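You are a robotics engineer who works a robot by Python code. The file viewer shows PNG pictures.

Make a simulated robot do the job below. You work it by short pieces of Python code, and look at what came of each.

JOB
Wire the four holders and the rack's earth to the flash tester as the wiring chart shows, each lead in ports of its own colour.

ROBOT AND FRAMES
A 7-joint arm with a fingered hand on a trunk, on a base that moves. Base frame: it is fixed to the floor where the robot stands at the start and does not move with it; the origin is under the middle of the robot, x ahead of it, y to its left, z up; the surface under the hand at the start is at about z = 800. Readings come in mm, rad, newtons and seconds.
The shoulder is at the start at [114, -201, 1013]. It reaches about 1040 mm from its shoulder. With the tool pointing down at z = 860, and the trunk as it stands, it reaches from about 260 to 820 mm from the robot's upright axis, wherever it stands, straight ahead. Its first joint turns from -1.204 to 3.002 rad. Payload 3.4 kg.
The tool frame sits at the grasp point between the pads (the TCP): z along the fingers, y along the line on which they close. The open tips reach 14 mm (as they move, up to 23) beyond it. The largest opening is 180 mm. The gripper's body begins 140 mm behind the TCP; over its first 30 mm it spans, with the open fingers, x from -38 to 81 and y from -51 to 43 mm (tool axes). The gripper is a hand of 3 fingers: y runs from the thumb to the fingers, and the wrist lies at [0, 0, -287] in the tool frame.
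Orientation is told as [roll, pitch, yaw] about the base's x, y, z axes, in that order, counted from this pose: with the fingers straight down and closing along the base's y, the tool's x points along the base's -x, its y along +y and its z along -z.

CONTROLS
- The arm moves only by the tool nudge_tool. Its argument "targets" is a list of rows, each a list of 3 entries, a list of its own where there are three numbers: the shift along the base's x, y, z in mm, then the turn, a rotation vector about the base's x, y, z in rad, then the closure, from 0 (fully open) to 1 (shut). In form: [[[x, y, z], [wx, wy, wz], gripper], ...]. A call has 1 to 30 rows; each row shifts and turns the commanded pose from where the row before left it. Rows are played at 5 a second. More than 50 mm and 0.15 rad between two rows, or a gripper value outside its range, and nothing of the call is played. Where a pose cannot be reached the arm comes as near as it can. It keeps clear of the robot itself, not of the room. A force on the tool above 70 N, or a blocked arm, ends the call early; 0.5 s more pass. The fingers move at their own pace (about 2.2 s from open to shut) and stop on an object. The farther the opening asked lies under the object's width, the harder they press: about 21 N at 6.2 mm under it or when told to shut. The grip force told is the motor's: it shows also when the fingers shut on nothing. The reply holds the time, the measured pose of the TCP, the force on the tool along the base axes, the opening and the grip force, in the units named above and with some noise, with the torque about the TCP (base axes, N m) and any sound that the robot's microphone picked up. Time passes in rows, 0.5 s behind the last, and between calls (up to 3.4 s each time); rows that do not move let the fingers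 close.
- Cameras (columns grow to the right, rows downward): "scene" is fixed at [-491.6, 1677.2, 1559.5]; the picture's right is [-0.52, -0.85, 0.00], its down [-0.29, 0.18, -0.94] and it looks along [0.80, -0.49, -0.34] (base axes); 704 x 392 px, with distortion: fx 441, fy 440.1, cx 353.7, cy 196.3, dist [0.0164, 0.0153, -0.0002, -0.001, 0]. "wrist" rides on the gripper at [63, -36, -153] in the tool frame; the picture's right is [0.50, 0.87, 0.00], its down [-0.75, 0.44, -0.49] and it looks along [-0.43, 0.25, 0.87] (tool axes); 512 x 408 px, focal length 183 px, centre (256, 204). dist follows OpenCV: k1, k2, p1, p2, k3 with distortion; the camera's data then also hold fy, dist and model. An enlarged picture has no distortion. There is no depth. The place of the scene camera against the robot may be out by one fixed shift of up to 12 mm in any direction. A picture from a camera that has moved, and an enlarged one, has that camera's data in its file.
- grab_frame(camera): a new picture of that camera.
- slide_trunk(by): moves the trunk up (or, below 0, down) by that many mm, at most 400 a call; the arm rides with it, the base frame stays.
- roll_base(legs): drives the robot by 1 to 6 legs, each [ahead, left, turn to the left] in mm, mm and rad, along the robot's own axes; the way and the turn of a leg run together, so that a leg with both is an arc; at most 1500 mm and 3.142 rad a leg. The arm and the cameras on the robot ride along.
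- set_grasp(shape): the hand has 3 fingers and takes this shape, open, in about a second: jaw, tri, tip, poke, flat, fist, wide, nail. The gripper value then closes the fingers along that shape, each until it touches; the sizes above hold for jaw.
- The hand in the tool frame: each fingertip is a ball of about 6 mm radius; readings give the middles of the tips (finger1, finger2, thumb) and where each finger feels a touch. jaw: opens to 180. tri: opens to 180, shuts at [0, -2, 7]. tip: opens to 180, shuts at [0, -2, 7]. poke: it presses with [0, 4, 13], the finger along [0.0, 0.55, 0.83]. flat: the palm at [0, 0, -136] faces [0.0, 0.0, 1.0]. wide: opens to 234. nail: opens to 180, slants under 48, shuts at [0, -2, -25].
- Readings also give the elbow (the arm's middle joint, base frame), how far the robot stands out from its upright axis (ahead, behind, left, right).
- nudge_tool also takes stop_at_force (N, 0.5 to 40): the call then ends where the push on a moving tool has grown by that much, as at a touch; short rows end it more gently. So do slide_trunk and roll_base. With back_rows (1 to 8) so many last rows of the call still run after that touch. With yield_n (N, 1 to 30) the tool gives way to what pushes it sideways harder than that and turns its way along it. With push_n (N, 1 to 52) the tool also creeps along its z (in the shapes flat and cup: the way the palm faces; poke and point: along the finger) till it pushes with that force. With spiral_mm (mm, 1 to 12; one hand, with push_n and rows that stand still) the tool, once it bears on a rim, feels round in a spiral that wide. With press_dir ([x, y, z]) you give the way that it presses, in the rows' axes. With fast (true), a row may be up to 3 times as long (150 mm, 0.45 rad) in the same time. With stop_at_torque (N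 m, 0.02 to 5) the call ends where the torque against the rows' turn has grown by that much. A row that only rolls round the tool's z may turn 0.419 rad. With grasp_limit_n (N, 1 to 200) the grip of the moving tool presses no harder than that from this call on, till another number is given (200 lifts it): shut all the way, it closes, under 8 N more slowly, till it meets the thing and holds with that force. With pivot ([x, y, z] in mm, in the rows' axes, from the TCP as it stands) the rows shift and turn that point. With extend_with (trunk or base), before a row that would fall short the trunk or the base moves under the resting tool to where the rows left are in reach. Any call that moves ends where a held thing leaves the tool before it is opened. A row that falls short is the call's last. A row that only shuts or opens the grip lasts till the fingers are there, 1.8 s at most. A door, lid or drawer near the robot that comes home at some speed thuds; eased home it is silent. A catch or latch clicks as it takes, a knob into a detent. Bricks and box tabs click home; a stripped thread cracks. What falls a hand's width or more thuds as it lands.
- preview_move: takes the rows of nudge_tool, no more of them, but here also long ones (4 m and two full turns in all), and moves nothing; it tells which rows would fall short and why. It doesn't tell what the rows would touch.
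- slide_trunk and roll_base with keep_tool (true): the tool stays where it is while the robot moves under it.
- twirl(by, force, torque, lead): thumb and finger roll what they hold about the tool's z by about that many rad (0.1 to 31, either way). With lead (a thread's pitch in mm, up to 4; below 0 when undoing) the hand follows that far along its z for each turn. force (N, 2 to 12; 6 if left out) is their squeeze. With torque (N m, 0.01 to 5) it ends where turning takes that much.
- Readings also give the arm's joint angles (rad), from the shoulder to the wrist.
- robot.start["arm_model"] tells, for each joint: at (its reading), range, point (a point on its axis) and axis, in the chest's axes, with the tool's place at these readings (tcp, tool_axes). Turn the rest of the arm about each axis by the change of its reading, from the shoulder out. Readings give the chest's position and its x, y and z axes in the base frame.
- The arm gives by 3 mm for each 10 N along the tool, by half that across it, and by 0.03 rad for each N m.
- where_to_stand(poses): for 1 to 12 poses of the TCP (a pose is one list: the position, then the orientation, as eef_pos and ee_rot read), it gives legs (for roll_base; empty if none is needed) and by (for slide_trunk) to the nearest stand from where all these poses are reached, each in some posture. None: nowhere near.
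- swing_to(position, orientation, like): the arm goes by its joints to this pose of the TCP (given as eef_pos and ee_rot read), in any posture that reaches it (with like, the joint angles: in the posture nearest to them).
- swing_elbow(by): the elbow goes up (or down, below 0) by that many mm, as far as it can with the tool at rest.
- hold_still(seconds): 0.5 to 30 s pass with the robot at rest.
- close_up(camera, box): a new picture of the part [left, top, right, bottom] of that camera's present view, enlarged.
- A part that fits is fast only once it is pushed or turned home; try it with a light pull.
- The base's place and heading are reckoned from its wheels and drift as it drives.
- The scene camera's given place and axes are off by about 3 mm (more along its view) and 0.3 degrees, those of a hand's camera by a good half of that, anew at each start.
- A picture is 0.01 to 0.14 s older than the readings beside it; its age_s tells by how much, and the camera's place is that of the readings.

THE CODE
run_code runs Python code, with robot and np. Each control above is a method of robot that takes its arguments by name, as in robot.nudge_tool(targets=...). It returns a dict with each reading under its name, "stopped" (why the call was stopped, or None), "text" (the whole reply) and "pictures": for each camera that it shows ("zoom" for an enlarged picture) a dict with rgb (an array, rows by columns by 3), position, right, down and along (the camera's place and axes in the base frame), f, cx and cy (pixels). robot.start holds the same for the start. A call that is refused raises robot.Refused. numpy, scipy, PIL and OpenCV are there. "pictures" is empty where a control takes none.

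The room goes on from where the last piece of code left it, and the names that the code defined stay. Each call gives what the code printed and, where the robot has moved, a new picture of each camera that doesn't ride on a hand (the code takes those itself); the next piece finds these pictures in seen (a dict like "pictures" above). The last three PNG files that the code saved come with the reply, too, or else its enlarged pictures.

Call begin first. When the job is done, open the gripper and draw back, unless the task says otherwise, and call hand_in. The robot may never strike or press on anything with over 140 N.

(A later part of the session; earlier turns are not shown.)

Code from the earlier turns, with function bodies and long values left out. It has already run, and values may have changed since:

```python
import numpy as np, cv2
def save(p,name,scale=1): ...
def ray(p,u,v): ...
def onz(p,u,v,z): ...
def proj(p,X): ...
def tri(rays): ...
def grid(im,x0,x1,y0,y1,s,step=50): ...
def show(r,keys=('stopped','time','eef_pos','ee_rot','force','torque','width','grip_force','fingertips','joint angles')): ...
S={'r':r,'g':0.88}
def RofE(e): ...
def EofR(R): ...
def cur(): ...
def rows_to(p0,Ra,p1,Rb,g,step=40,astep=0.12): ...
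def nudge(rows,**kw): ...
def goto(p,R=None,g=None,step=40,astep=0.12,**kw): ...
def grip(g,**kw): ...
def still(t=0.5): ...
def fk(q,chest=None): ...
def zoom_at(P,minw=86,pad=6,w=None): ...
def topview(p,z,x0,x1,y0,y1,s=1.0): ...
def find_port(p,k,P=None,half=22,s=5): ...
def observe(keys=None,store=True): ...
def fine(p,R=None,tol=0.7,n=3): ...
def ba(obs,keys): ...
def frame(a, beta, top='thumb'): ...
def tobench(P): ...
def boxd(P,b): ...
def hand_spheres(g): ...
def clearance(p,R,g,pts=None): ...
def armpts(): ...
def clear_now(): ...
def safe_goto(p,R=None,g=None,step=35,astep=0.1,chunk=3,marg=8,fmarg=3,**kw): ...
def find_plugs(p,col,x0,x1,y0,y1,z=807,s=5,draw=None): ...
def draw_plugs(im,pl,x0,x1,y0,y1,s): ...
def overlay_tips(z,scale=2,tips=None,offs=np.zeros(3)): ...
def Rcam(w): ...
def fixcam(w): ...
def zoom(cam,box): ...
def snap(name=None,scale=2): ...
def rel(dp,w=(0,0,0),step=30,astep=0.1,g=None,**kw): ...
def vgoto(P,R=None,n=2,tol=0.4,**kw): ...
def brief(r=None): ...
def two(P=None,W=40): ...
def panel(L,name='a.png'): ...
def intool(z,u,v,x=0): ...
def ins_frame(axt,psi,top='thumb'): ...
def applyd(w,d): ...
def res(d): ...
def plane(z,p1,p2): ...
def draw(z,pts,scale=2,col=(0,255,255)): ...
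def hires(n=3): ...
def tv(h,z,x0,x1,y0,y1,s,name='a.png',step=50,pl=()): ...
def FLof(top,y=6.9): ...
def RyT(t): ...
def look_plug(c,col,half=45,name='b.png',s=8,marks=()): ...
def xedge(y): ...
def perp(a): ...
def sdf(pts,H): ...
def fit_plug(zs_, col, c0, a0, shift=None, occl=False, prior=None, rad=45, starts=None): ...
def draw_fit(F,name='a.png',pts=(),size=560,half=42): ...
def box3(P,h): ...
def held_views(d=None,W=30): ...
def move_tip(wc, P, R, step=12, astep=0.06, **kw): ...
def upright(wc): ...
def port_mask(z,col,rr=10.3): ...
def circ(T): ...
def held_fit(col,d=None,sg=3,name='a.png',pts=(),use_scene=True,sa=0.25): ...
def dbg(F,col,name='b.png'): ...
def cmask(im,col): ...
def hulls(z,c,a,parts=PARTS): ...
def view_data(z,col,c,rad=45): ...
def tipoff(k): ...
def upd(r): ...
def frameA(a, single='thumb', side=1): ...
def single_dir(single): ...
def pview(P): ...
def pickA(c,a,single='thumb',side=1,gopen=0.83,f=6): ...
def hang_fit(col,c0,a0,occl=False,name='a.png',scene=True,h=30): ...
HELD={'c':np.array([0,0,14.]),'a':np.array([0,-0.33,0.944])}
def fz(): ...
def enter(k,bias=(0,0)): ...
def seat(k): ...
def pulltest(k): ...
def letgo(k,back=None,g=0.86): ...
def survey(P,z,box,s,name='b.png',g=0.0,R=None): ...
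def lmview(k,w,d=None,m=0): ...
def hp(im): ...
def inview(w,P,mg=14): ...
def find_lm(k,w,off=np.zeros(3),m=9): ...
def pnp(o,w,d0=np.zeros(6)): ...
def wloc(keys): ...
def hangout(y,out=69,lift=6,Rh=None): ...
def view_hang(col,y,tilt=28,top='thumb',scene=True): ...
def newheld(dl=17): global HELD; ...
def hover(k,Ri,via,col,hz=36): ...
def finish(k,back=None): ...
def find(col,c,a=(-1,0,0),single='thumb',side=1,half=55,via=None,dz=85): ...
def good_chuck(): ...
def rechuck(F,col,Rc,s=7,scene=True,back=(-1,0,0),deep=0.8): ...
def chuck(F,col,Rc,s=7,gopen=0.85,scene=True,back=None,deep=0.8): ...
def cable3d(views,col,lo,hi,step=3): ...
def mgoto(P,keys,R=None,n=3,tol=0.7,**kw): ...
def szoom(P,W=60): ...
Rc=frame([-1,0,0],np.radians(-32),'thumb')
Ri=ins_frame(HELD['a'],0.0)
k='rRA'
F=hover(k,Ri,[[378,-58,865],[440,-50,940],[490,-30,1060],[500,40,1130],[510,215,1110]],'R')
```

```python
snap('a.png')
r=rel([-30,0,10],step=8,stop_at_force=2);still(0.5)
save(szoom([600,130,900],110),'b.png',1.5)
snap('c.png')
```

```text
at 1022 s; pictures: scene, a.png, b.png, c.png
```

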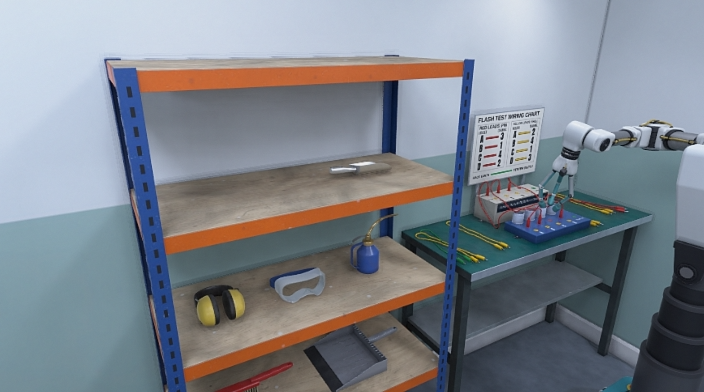

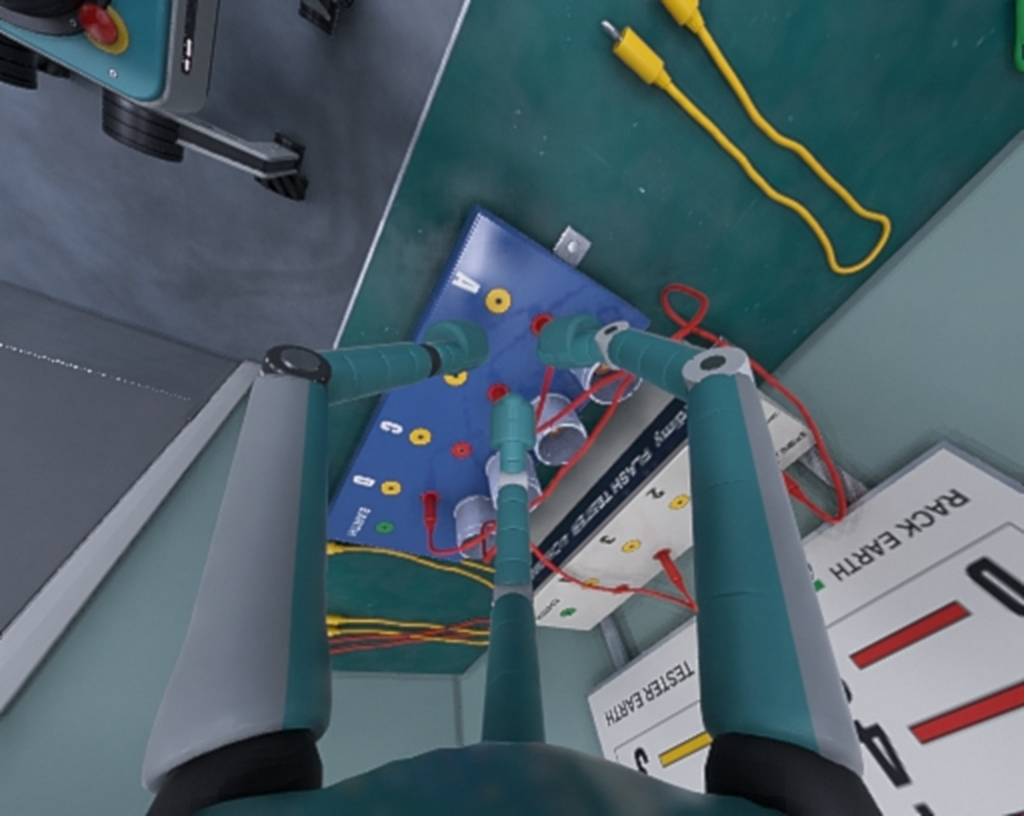

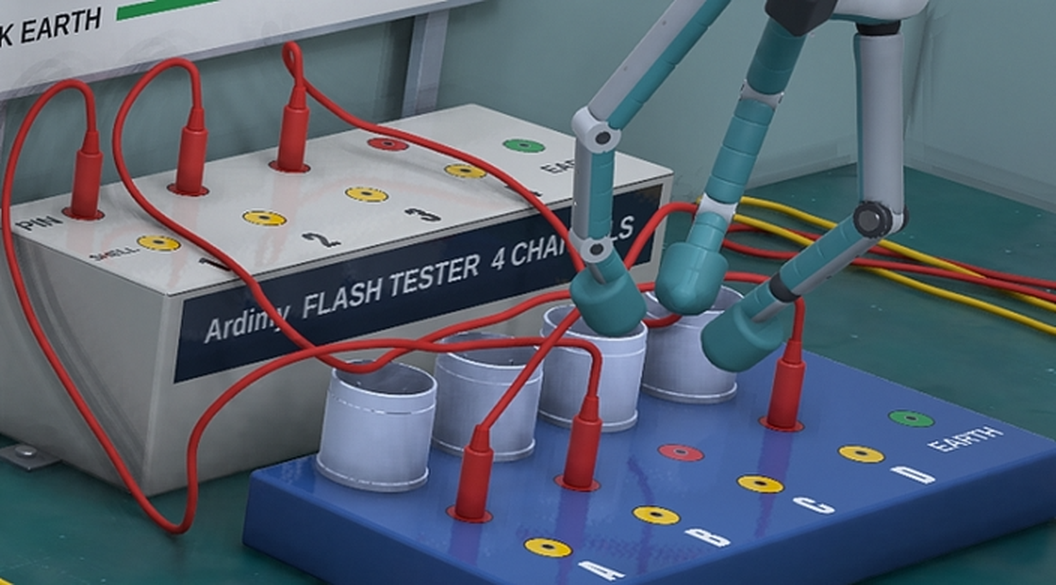

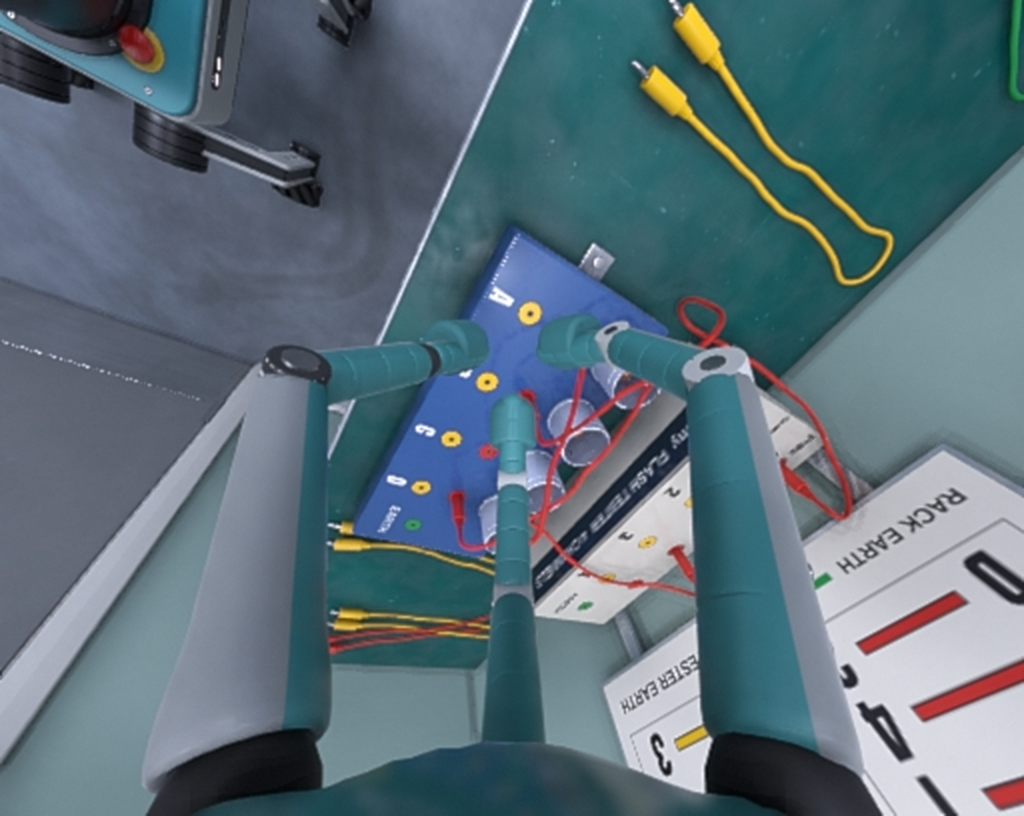

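```python
safe_goto([480,200,1050],Ri)
Rs=frame([-1,0,0],np.radians(-10),'thumb')
h=survey([600,20,1080],903,(480,830,-110,300),2.4,'a.png',g=0.0,R=Rs)
save(h,'c.png',0.8)
save(szoom([640,90,890],130),'b.png',1.5)
```

```text
at 1026 s; pictures: scene, a.png, c.png, b.png
```

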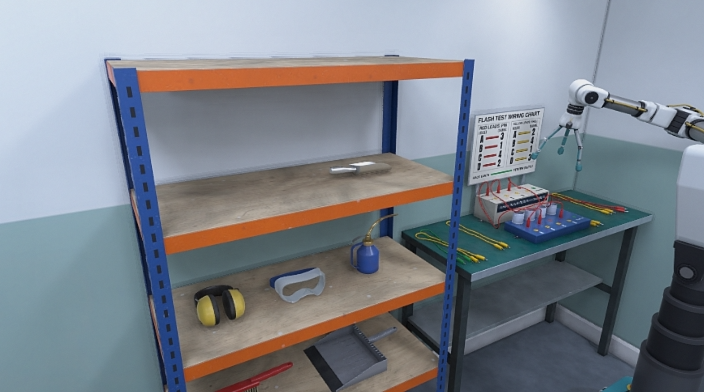

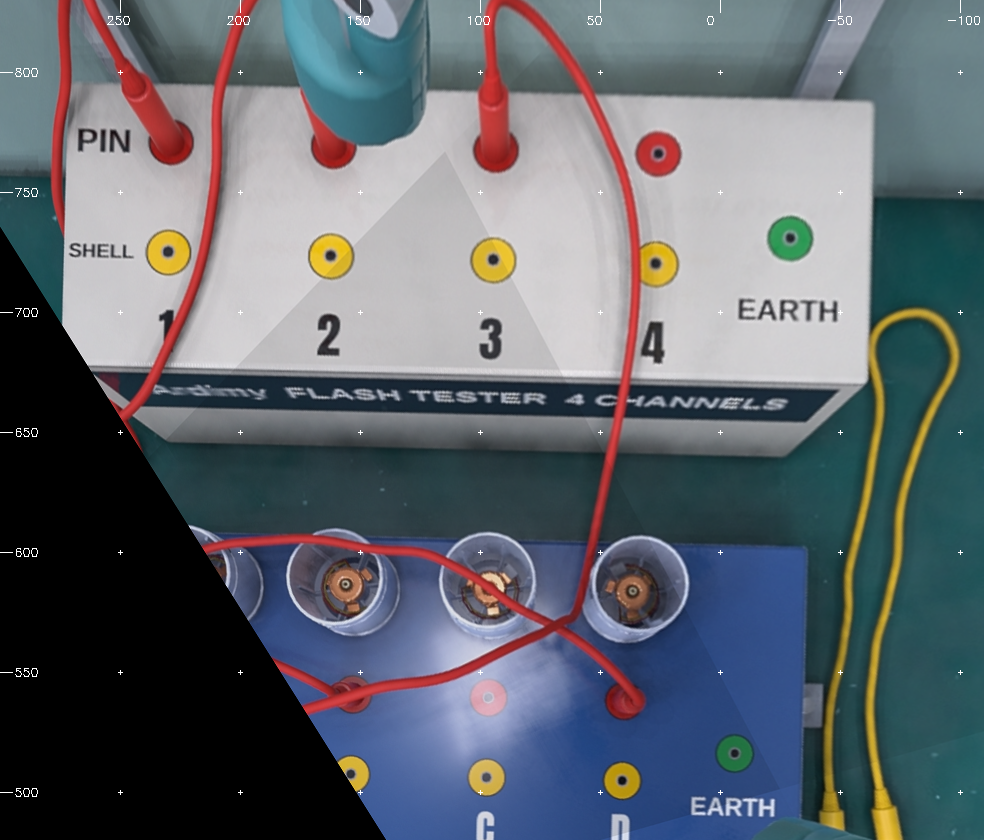

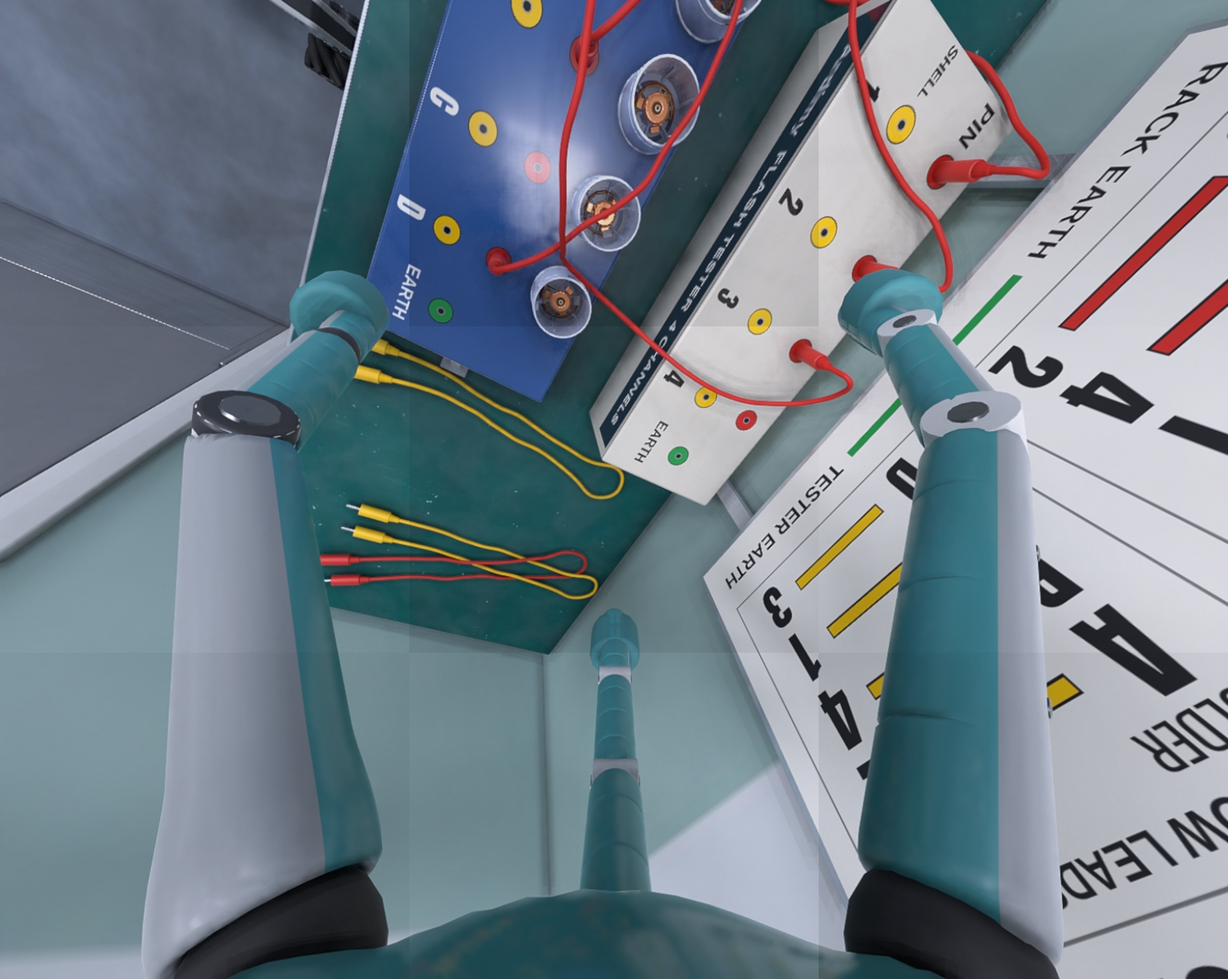

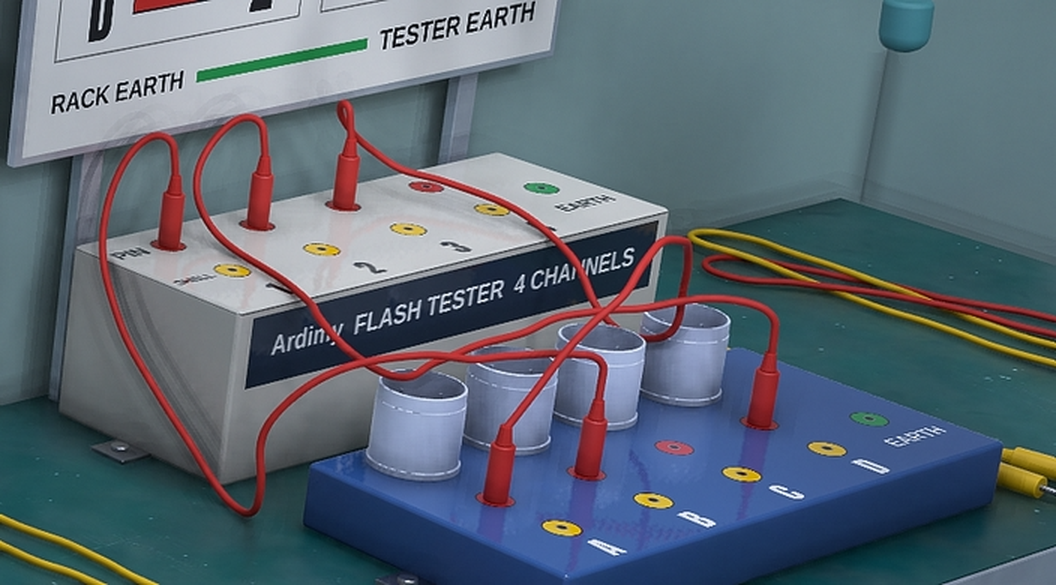

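```python
pl=find('R',[492,-350],a=(-0.92,-0.38,0),single='thumb',side=1,via=[[540,-200,1020]])
save(szoom([560,-330,830],100),'b.png',1.5)
```

```text
{'finger': (58.5, 'rwall'), 'palm': (77.6, 'rwall'), 'wrist': (58.2, 'rwall'), 'camera': (40.5, 'rwall'), 'forearm': (69.6, 'rwall'), 'upperarm': (91.5, 'rwall')} [1.414, 1.262, -1.449, 1.447, 1.506, -1.497, -1.782]
[([493.1, -353.6, 807.3], [-0.928, -0.373, 0.0]), ([510.5, -381.8, 807.3], [-0.921, -0.39, 0.0])]
at 1038 s; pictures: scene, a.png, b.png
```

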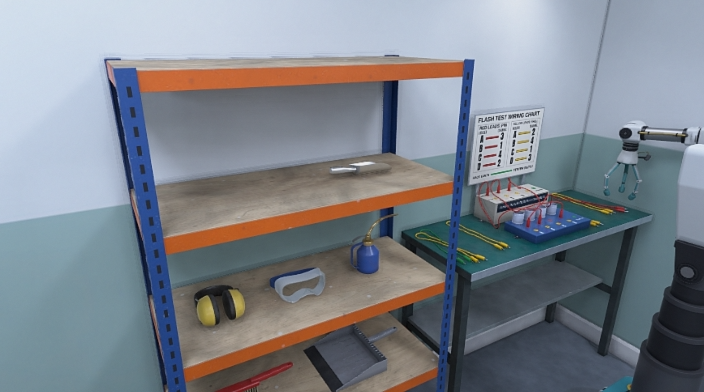

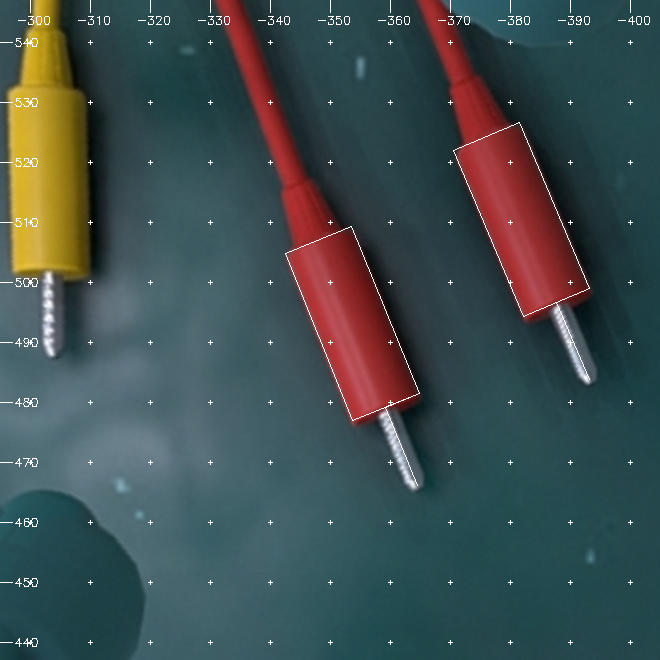

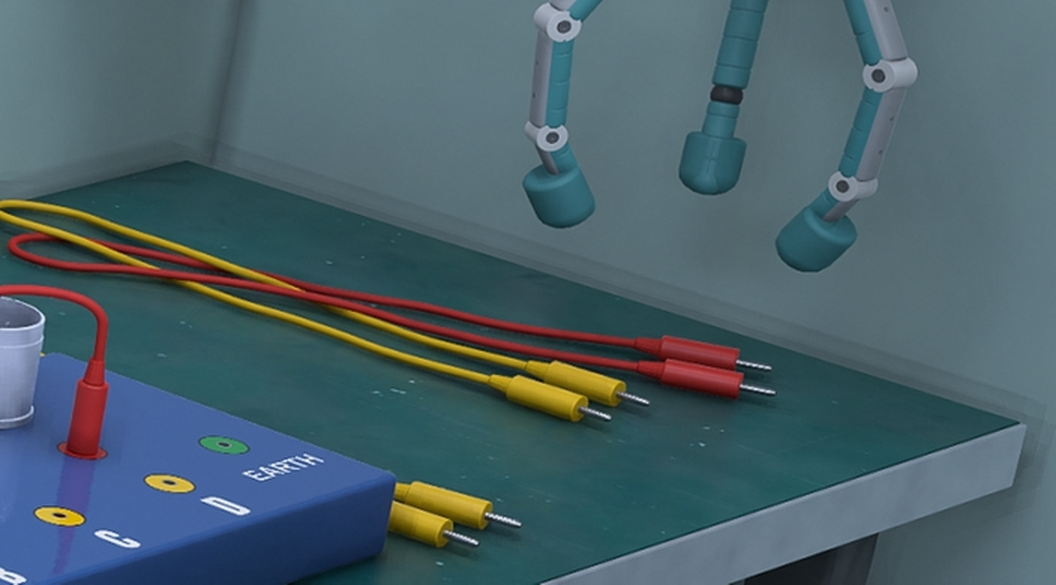

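```python
c,a=pl[0]
Ra=pickA(c,a,'thumb',1)
panel([two()],'a.png')
```

```text
plan {'finger': (10.5, 'table'), 'palm': (62.7, 'rwall'), 'wrist': (42.7, 'rwall'), 'camera': (26.0, 'rwall')}
aim [-0.7 -0.2 16.2]
STOP: stopped in row 12: the force on the tool changed by as much as was ask
down [-0.8  0.2 -0.7]
time: 1047.7 | eef_pos: [490.6, -349.7, 816.2] | ee_rot: [0.005, -0.002, 0.383] | force: [-0.6, -0.5, 2.1] | mean force: [0.05, 0.04, 0.61] | torque: [0.01, 0.0, 0.03] | width: 12.8 | grip_force: 5.5 | fingertips: [[4.8, 4.6, 7.9], [-9.6, 6.5, 8.1], [-0.3, -17.4, 6.9]] | touch: [[5.6, -0.7, 11.2], -, [-0.6, -11.6, 8.0]]
at 1048 s; pictures: scene, a.png
```

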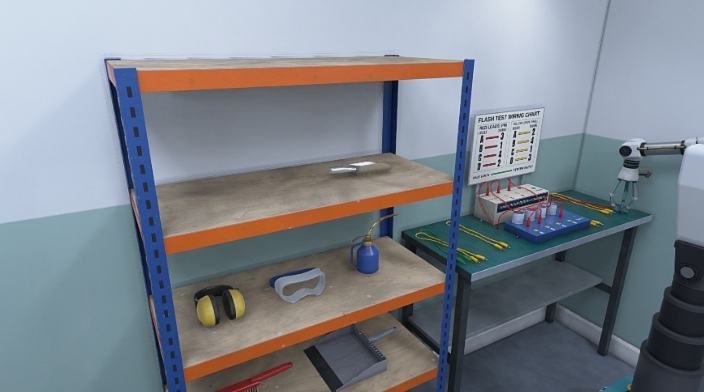

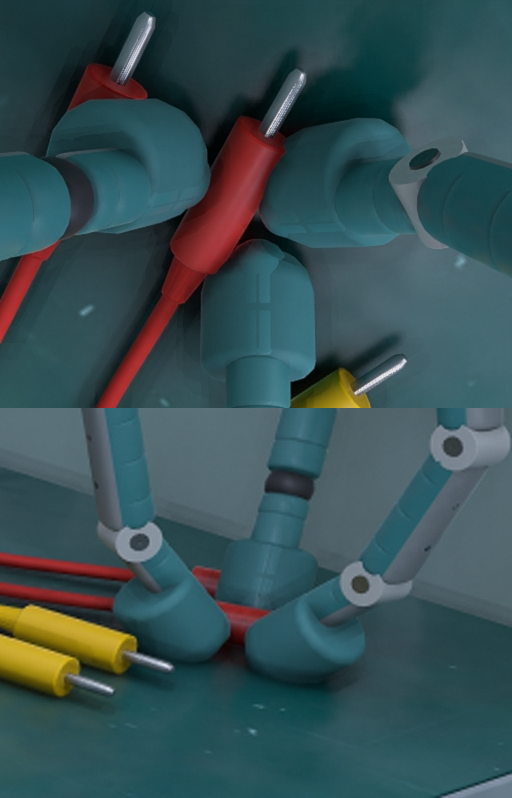

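```python
r=upd(robot.nudge_tool(targets=[[[0,0,0],[0,0,0],1.0]]*4,grasp_limit_n=6));brief()
panel([two()],'a.png')
```

```text
time: 1048.6 | eef_pos: [491.2, -349.2, 815.8] | ee_rot: [0.005, -0.002, 0.383] | force: [0.3, 0.6, -0.8] | mean force: [-0.12, -0.13, 0.14] | torque: [-0.01, -0.01, 0.03] | width: 12.9 | grip_force: 5.8 | fingertips: [[4.2, 3.6, 6.6], [-5.4, 4.0, 6.2], [0.2, -16.3, 7.0]] | touch: [[1.8, 1.4, 6.5], -, [0.2, -12.1, 6.6]]
at 1049 s; pictures: scene, a.png
```

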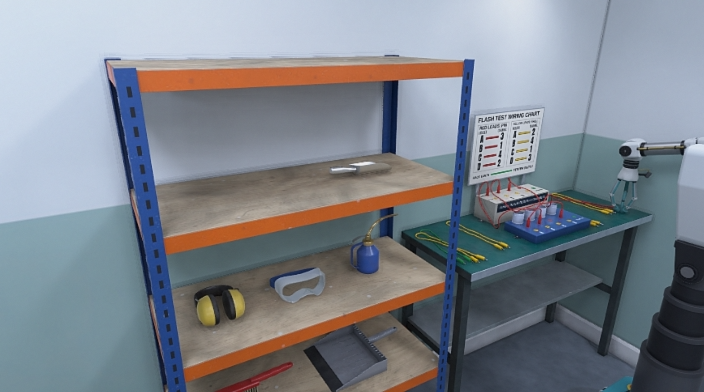

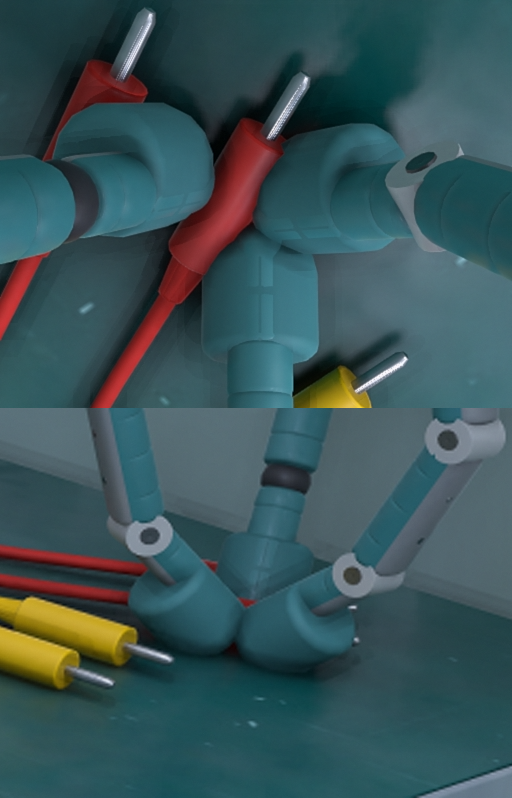

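```python
yh=-350
ok=hangout(yh,Rh=frameA([-1,-0.12,0],'thumb',1))
save(szoom([500,-330,800],110),'b.png',1.5)
snap('a.png')
```

```text
time: 1055.6 | eef_pos: [350.7, -344.5, 821.3] | ee_rot: [0.002, 0.001, 0.121] | force: [-0.5, 0.4, -0.8] | torque: [0.0, -0.02, 0.01] | width: 12.8 | grip_force: 6.2 | fingertips: [[4.2, 3.6, 6.6], [-5.4, 4.0, 6.2], [0.2, -16.3, 7.0]] | touch: [[1.8, 0.4, 6.8], -, [0.1, -12.7, 7.0]]
at 1061 s; pictures: scene, b.png, a.png
```

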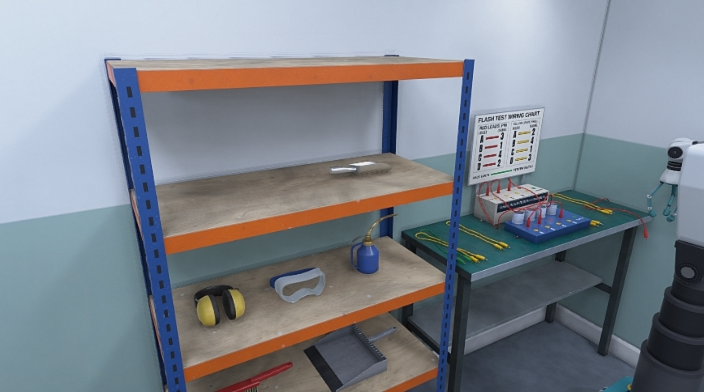

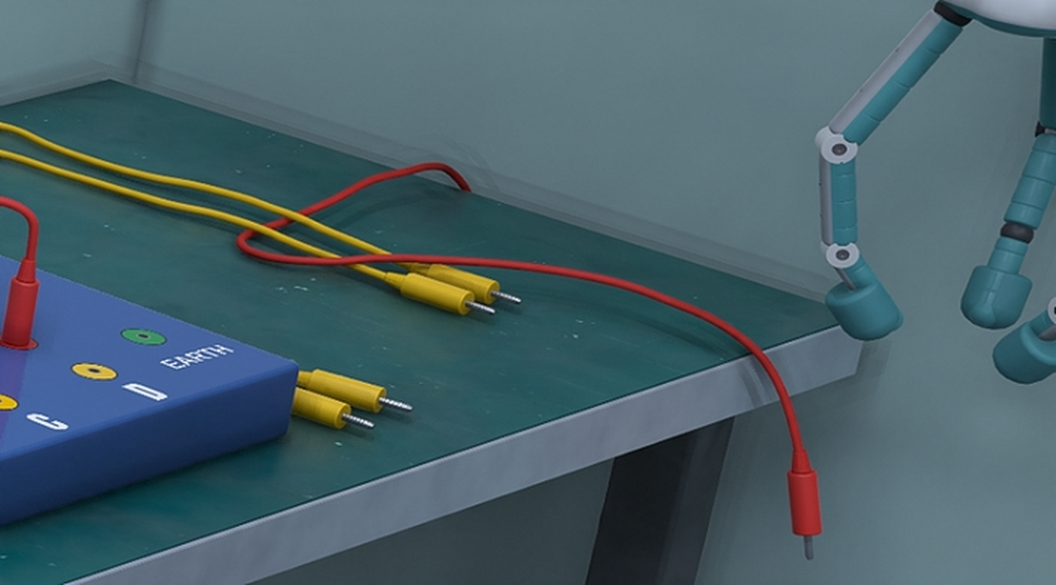

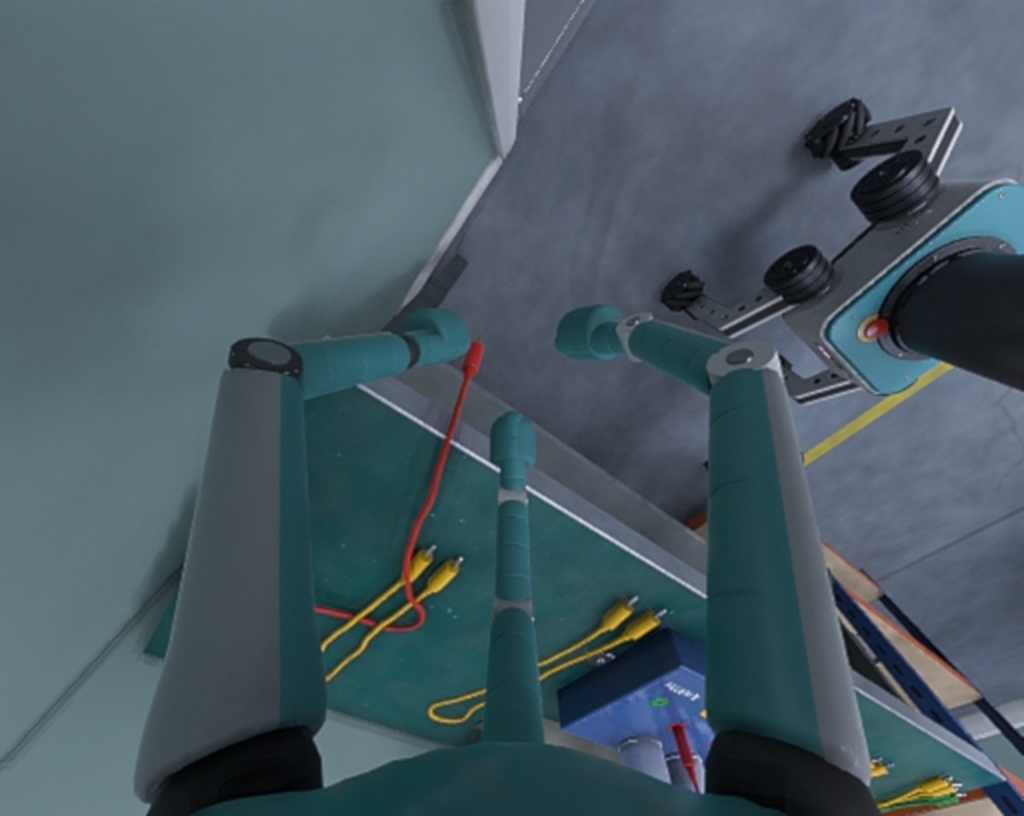

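```python
F=view_hang('R',-358,tilt=25)
save(szoom([500,-330,800],110),'b.png',1.5)
```

```text
PLAN hits 9 18 {'finger': (41.4, 'table'), 'palm': (40.0, 'rwall'), 'wrist': (7.2, 'rwall'), 'camera': (80.5, 'rwall')}
{'finger': (40.4, 'rwall'), 'palm': (62.7, 'rwall'), 'wrist': (42.5, 'rwall'), 'camera': (40.3, 'rwall'), 'forearm': (49.7, 'rwall'), 'upperarm': (56.7, 'rwall')} [1.148, 1.719, -1.429, 1.95, 1.51, -1.255, -1.449]
hang [ 367.9 -348.8  731.6] [-0.262 -0.067 -0.963] [ 2.1 -5.7 -0.2] [(171, 286), (306, 427)]
at 1062 s; pictures: scene, a.png, b.png
```

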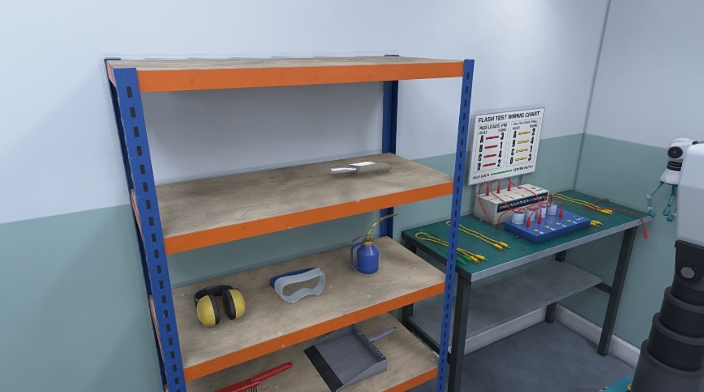

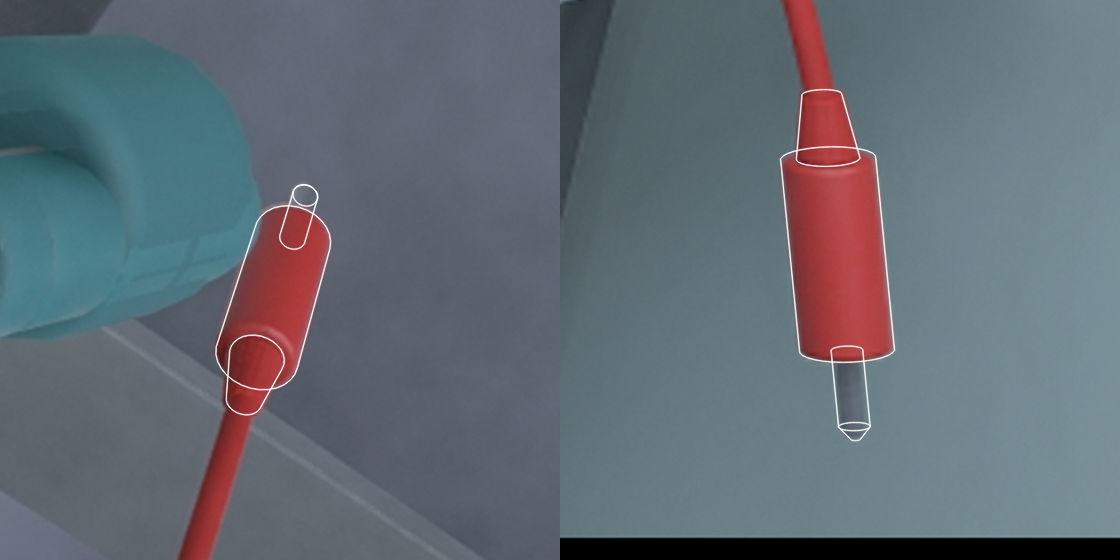

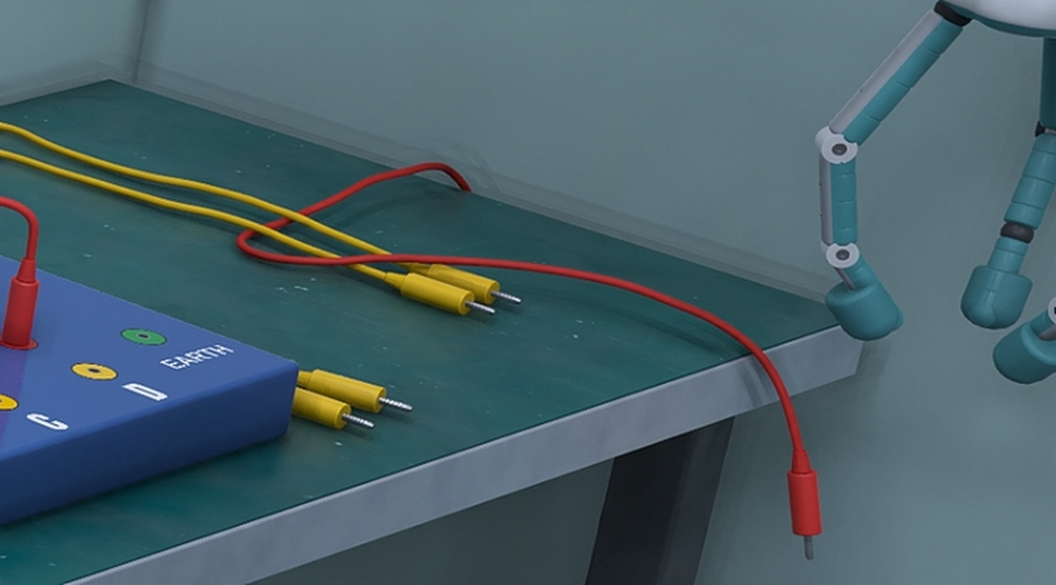

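```python
r=safe_goto([325,-335,850],frame([-1,0,0],0.0,'thumb'),g=0.6)
if r is not None:
    Rc=frame([-1,0,0],np.radians(-17),'thumb')
    r=safe_goto(F['c']-Rc[:,2]*70+[-14,0,0],Rc,g=0.6);still(0.8);print(clear_now())
    F=hang_fit('R',F['c'],F['a'])
    F=chuck(F,'R',Rc);print(clear_now(),S['r']['joint angles'])
save(szoom([500,-330,800],110),'b.png',1.5)
```

```text
{'finger': (33.5, 'table'), 'palm': (59.9, 'rwall'), 'wrist': (39.1, 'rwall'), 'camera': (153.1, 'rwall'), 'forearm': (49.5, 'rwall'), 'upperarm': (61.2, 'rwall')}
hang [ 367.2 -346.5  733.5] [-0.265 -0.06  -0.962] [ 2.3 -4.7 -0.2] [(230, 304), (312, 404)]
plan {'finger': (4.9, 'table'), 'palm': (63.2, 'rwall'), 'wrist': (42.4, 'rwall'), 'camera': (119.1, 'table')}
hang [ 365.5 -345.9  736.4] [-0.276 -0.06  -0.959] [ 0.2 -2.9 -0.1] [(221, 331), (74, 154)]
hang [ 366.  -346.5  736.6] [-0.266 -0.065 -0.962] [ 0.3 -2.3 -0.2] [(190, 314), (275, 397)]
at [-0.6 -0.9 -1.5]
STOP: stopped in row 4: the held thing left the tool; the commanded pose is 
time: 1095.7 | eef_pos: [367.6, -346.4, 749.7] | ee_rot: [0.298, -0.001, -1.577] | force: [-0.4, -0.4, -0.1] | mean force: [-0.28, -0.08, -0.16] | torque: [-0.03, -0.02, -0.01] | width: 0.1 | grip_force: 0.0 | fingertips: [[7.7, 4.1, 8.0], [-8.3, 4.4, 7.7], [0.5, -4.4, 6.9]] | stopped in row 4: the held thing left the tool; the commanded pose is now the measured one
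chuck ok False [-0.3  3.6] 8.0
hang [ 368.1 -346.6  737.1] [-0.262 -0.058 -0.963] [ 0.1 -3.2 -0.2] [(187, 312), (281, 404)]
at [ 0.4  0.6 -0.3]
time: 1105.5 | eef_pos: [367.9, -347.9, 750.7] | ee_rot: [0.298, 0.001, -1.573] | force: [-1.0, 0.4, 0.4] | mean force: [-0.17, 0.44, -0.01] | torque: [0.0, 0.01, -0.02] | width: 10.2 | grip_force: 9.5 | fingertips: [[7.0, 4.4, 7.1], [-10.7, 5.8, 7.1], [0.9, -9.8, 5.9]] | touch: [[3.0, 1.9, 5.8], [-6.9, 3.2, 6.5], [-0.9, -6.9, 8.4]]
chuck ok False [-2.3 -0. ] 10.3
hang [ 367.9 -347.4  735.9] [-0.26  -0.076 -0.963] [ 2.1 -2.9 -0.2] [(172, 301), (257, 400)]
at [-0.6 -0.4 -0.1]
time: 1110.3 | eef_pos: [366.1, -349.7, 750.0] | ee_rot: [0.297, 0.003, -1.566] | force: [-1.1, -0.6, -0.1] | mean force: [-0.26, -0.08, -0.21] | torque: [-0.02, -0.03, -0.02] | width: 10.5 | grip_force: 14.5 | fingertips: [[9.2, 5.5, 7.1], [-9.5, 4.9, 7.0], [-0.2, -7.1, 5.8]] | touch: [[6.1, 4.1, 6.4], [-6.5, 4.8, 5.9], [0.4, -4.8, 6.4]]
chuck ok True [-0.1  2.6] 9.7
{'finger': (9.3, 'table'), 'palm': (58.9, 'rwall'), 'wrist': (37.5, 'rwall'), 'camera': (122.0, 'table'), 'forearm': (49.2, 'rwall'), 'upperarm': (57.7, 'rwall')} [0.972, 1.67, -1.609, 1.883, 1.26, -0.632, 0.361]
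at 1110 s; pictures: scene, a.png, c.png, b.png
```

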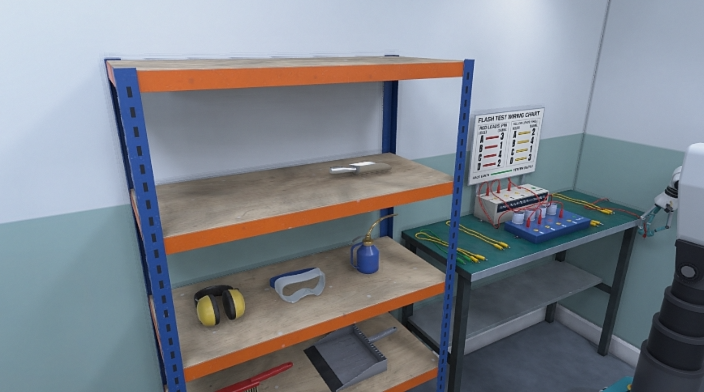

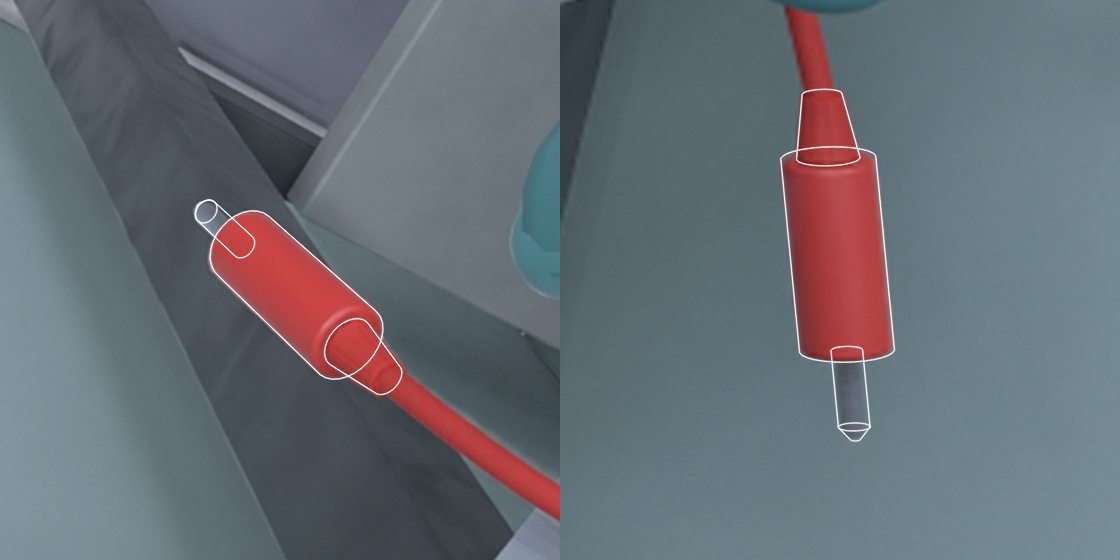

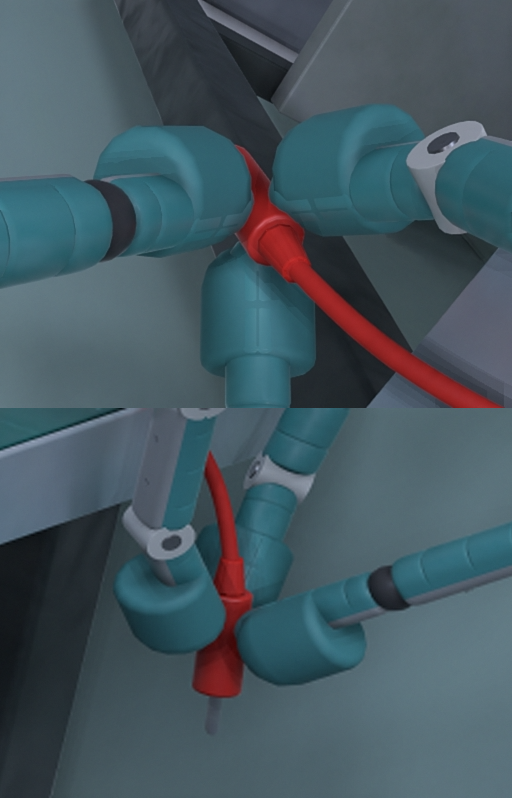

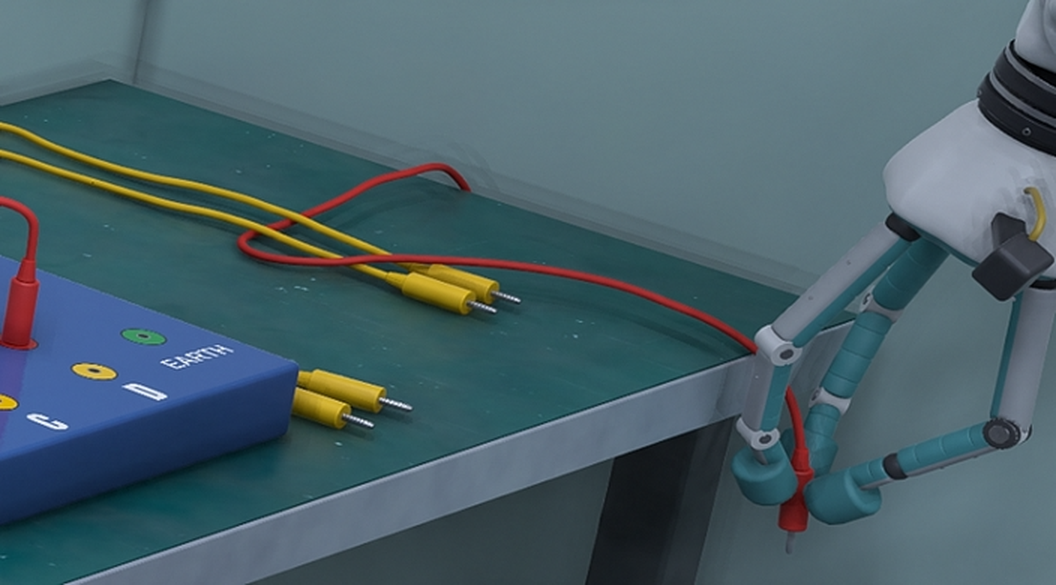

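```python
newheld();Ri=ins_frame(HELD['a'],0.0)
r=rel([-8,0,45],step=10,stop_at_force=3)
for P_ in [[362,-340,870],[400,-230,900],[420,-100,940]]:
    r=safe_goto(P_,Ri,step=15)
    if r is None: break
brief();good_chuck();still(0.5)
save(szoom([540,-260,830],130),'b.png',1.5)
snap('a.png')
```

```text
time: 1128.7 | eef_pos: [420.4, -100.8, 939.4] | ee_rot: [0.297, 0.002, -1.565] | force: [-0.1, 0.0, -0.4] | torque: [0.01, 0.04, 0.0] | width: 8.6 | grip_force: 14.0 | fingertips: [[7.9, 5.6, 7.9], [-9.2, 5.8, 6.8], [0.2, -7.8, 7.0]] | touch: [[5.0, 4.6, 5.8], [-6.2, 4.5, 7.5], [-0.2, -3.9, 7.8]]
chuck ok True [-0.7  1.6] 9.5
at 1130 s; pictures: scene, b.png, a.png
```

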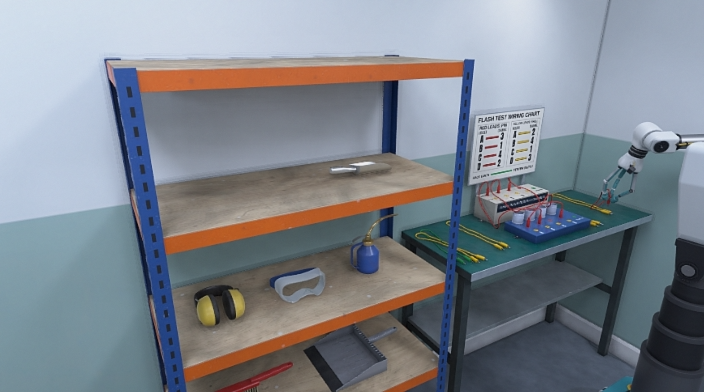

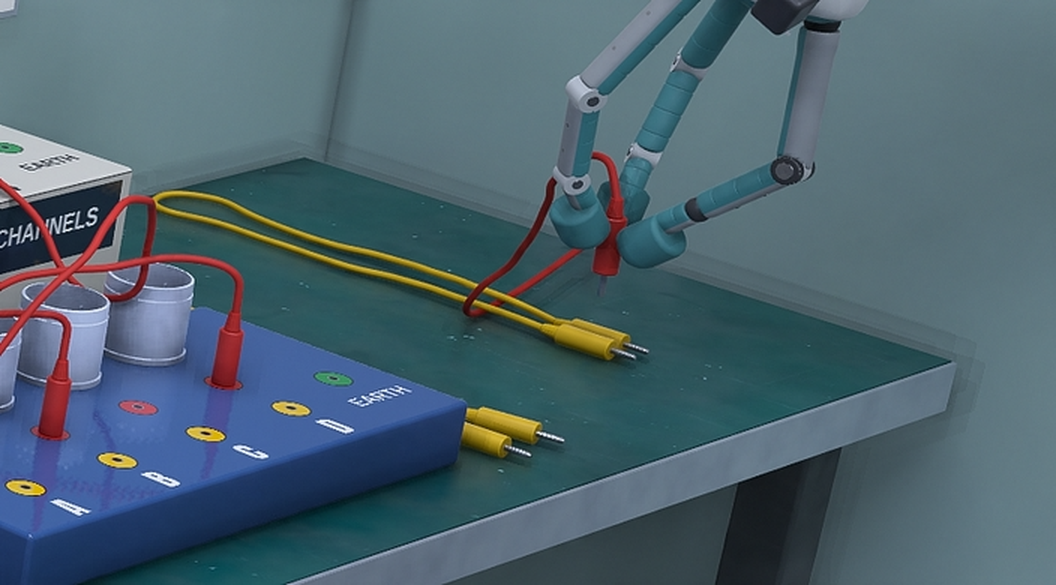

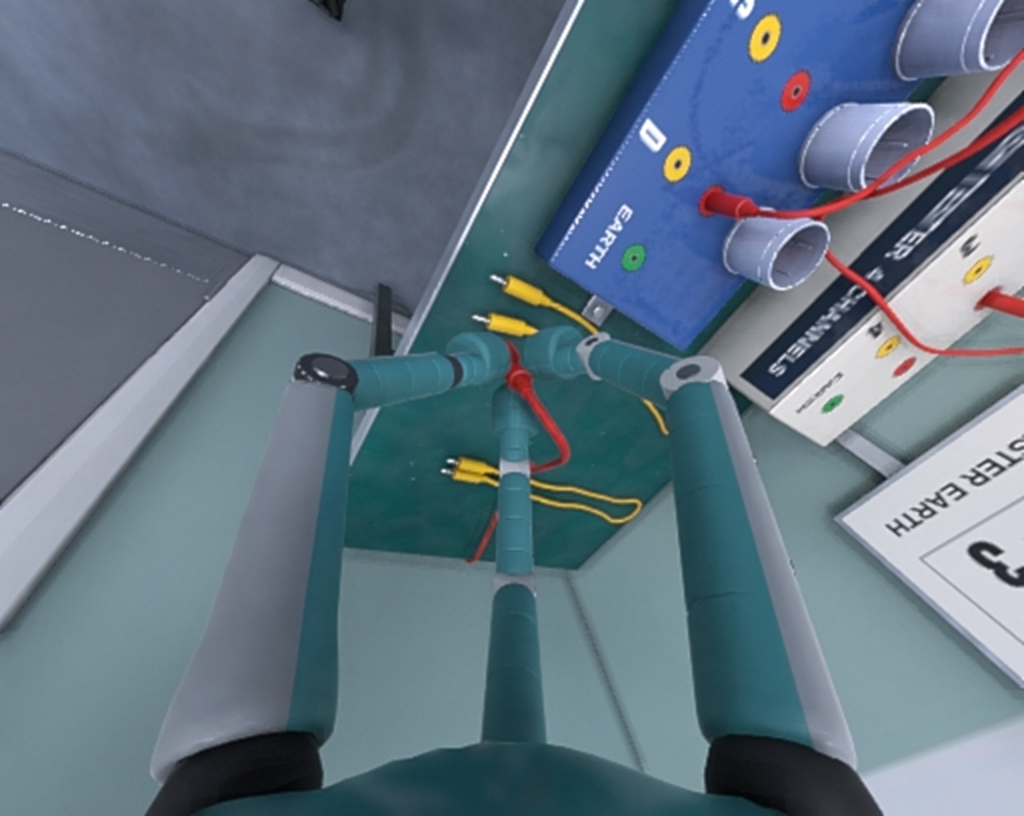

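```python
r=safe_goto([430,-10,950],Ri,step=10,stop_at_force=2.5);brief();good_chuck();still(0.5)
save(szoom([540,-260,830],130),'a.png',1.5)
if r is not None:
    r=safe_goto([440,70,960],Ri,step=10,stop_at_force=2.5);brief();good_chuck();still(0.5)
    save(szoom([540,-200,830],130),'b.png',1.5)
```

```text
time: 1136.0 | eef_pos: [429.2, -9.3, 950.7] | ee_rot: [0.3, -0.001, -1.565] | force: [0.1, -0.4, -0.2] | torque: [0.04, 0.0, -0.02] | width: 10.9 | grip_force: 14.1 | fingertips: [[7.6, 4.8, 6.0], [-10.3, 5.0, 6.5], [-0.1, -6.5, 4.8]] | touch: [[4.9, 3.7, 5.7], [-5.5, 3.9, 5.8], [-0.3, -3.6, 5.6]]
chuck ok True [-1.4  2.6] 9.2
time: 1142.0 | eef_pos: [439.5, 69.8, 960.8] | ee_rot: [0.301, -0.001, -1.577] | force: [-0.4, -1.5, -0.6] | torque: [0.0, 0.04, -0.01] | width: 10.5 | grip_force: 13.4 | fingertips: [[8.4, 6.1, 5.6], [-11.0, 3.8, 6.6], [-0.1, -6.5, 4.8]] | touch: [[4.4, 5.4, 5.7], [-7.1, 3.0, 6.8], [-0.3, -3.2, 6.0]]
chuck ok False [-1.1  3.3] 9.9
at 1143 s; pictures: scene, a.png, b.png
```

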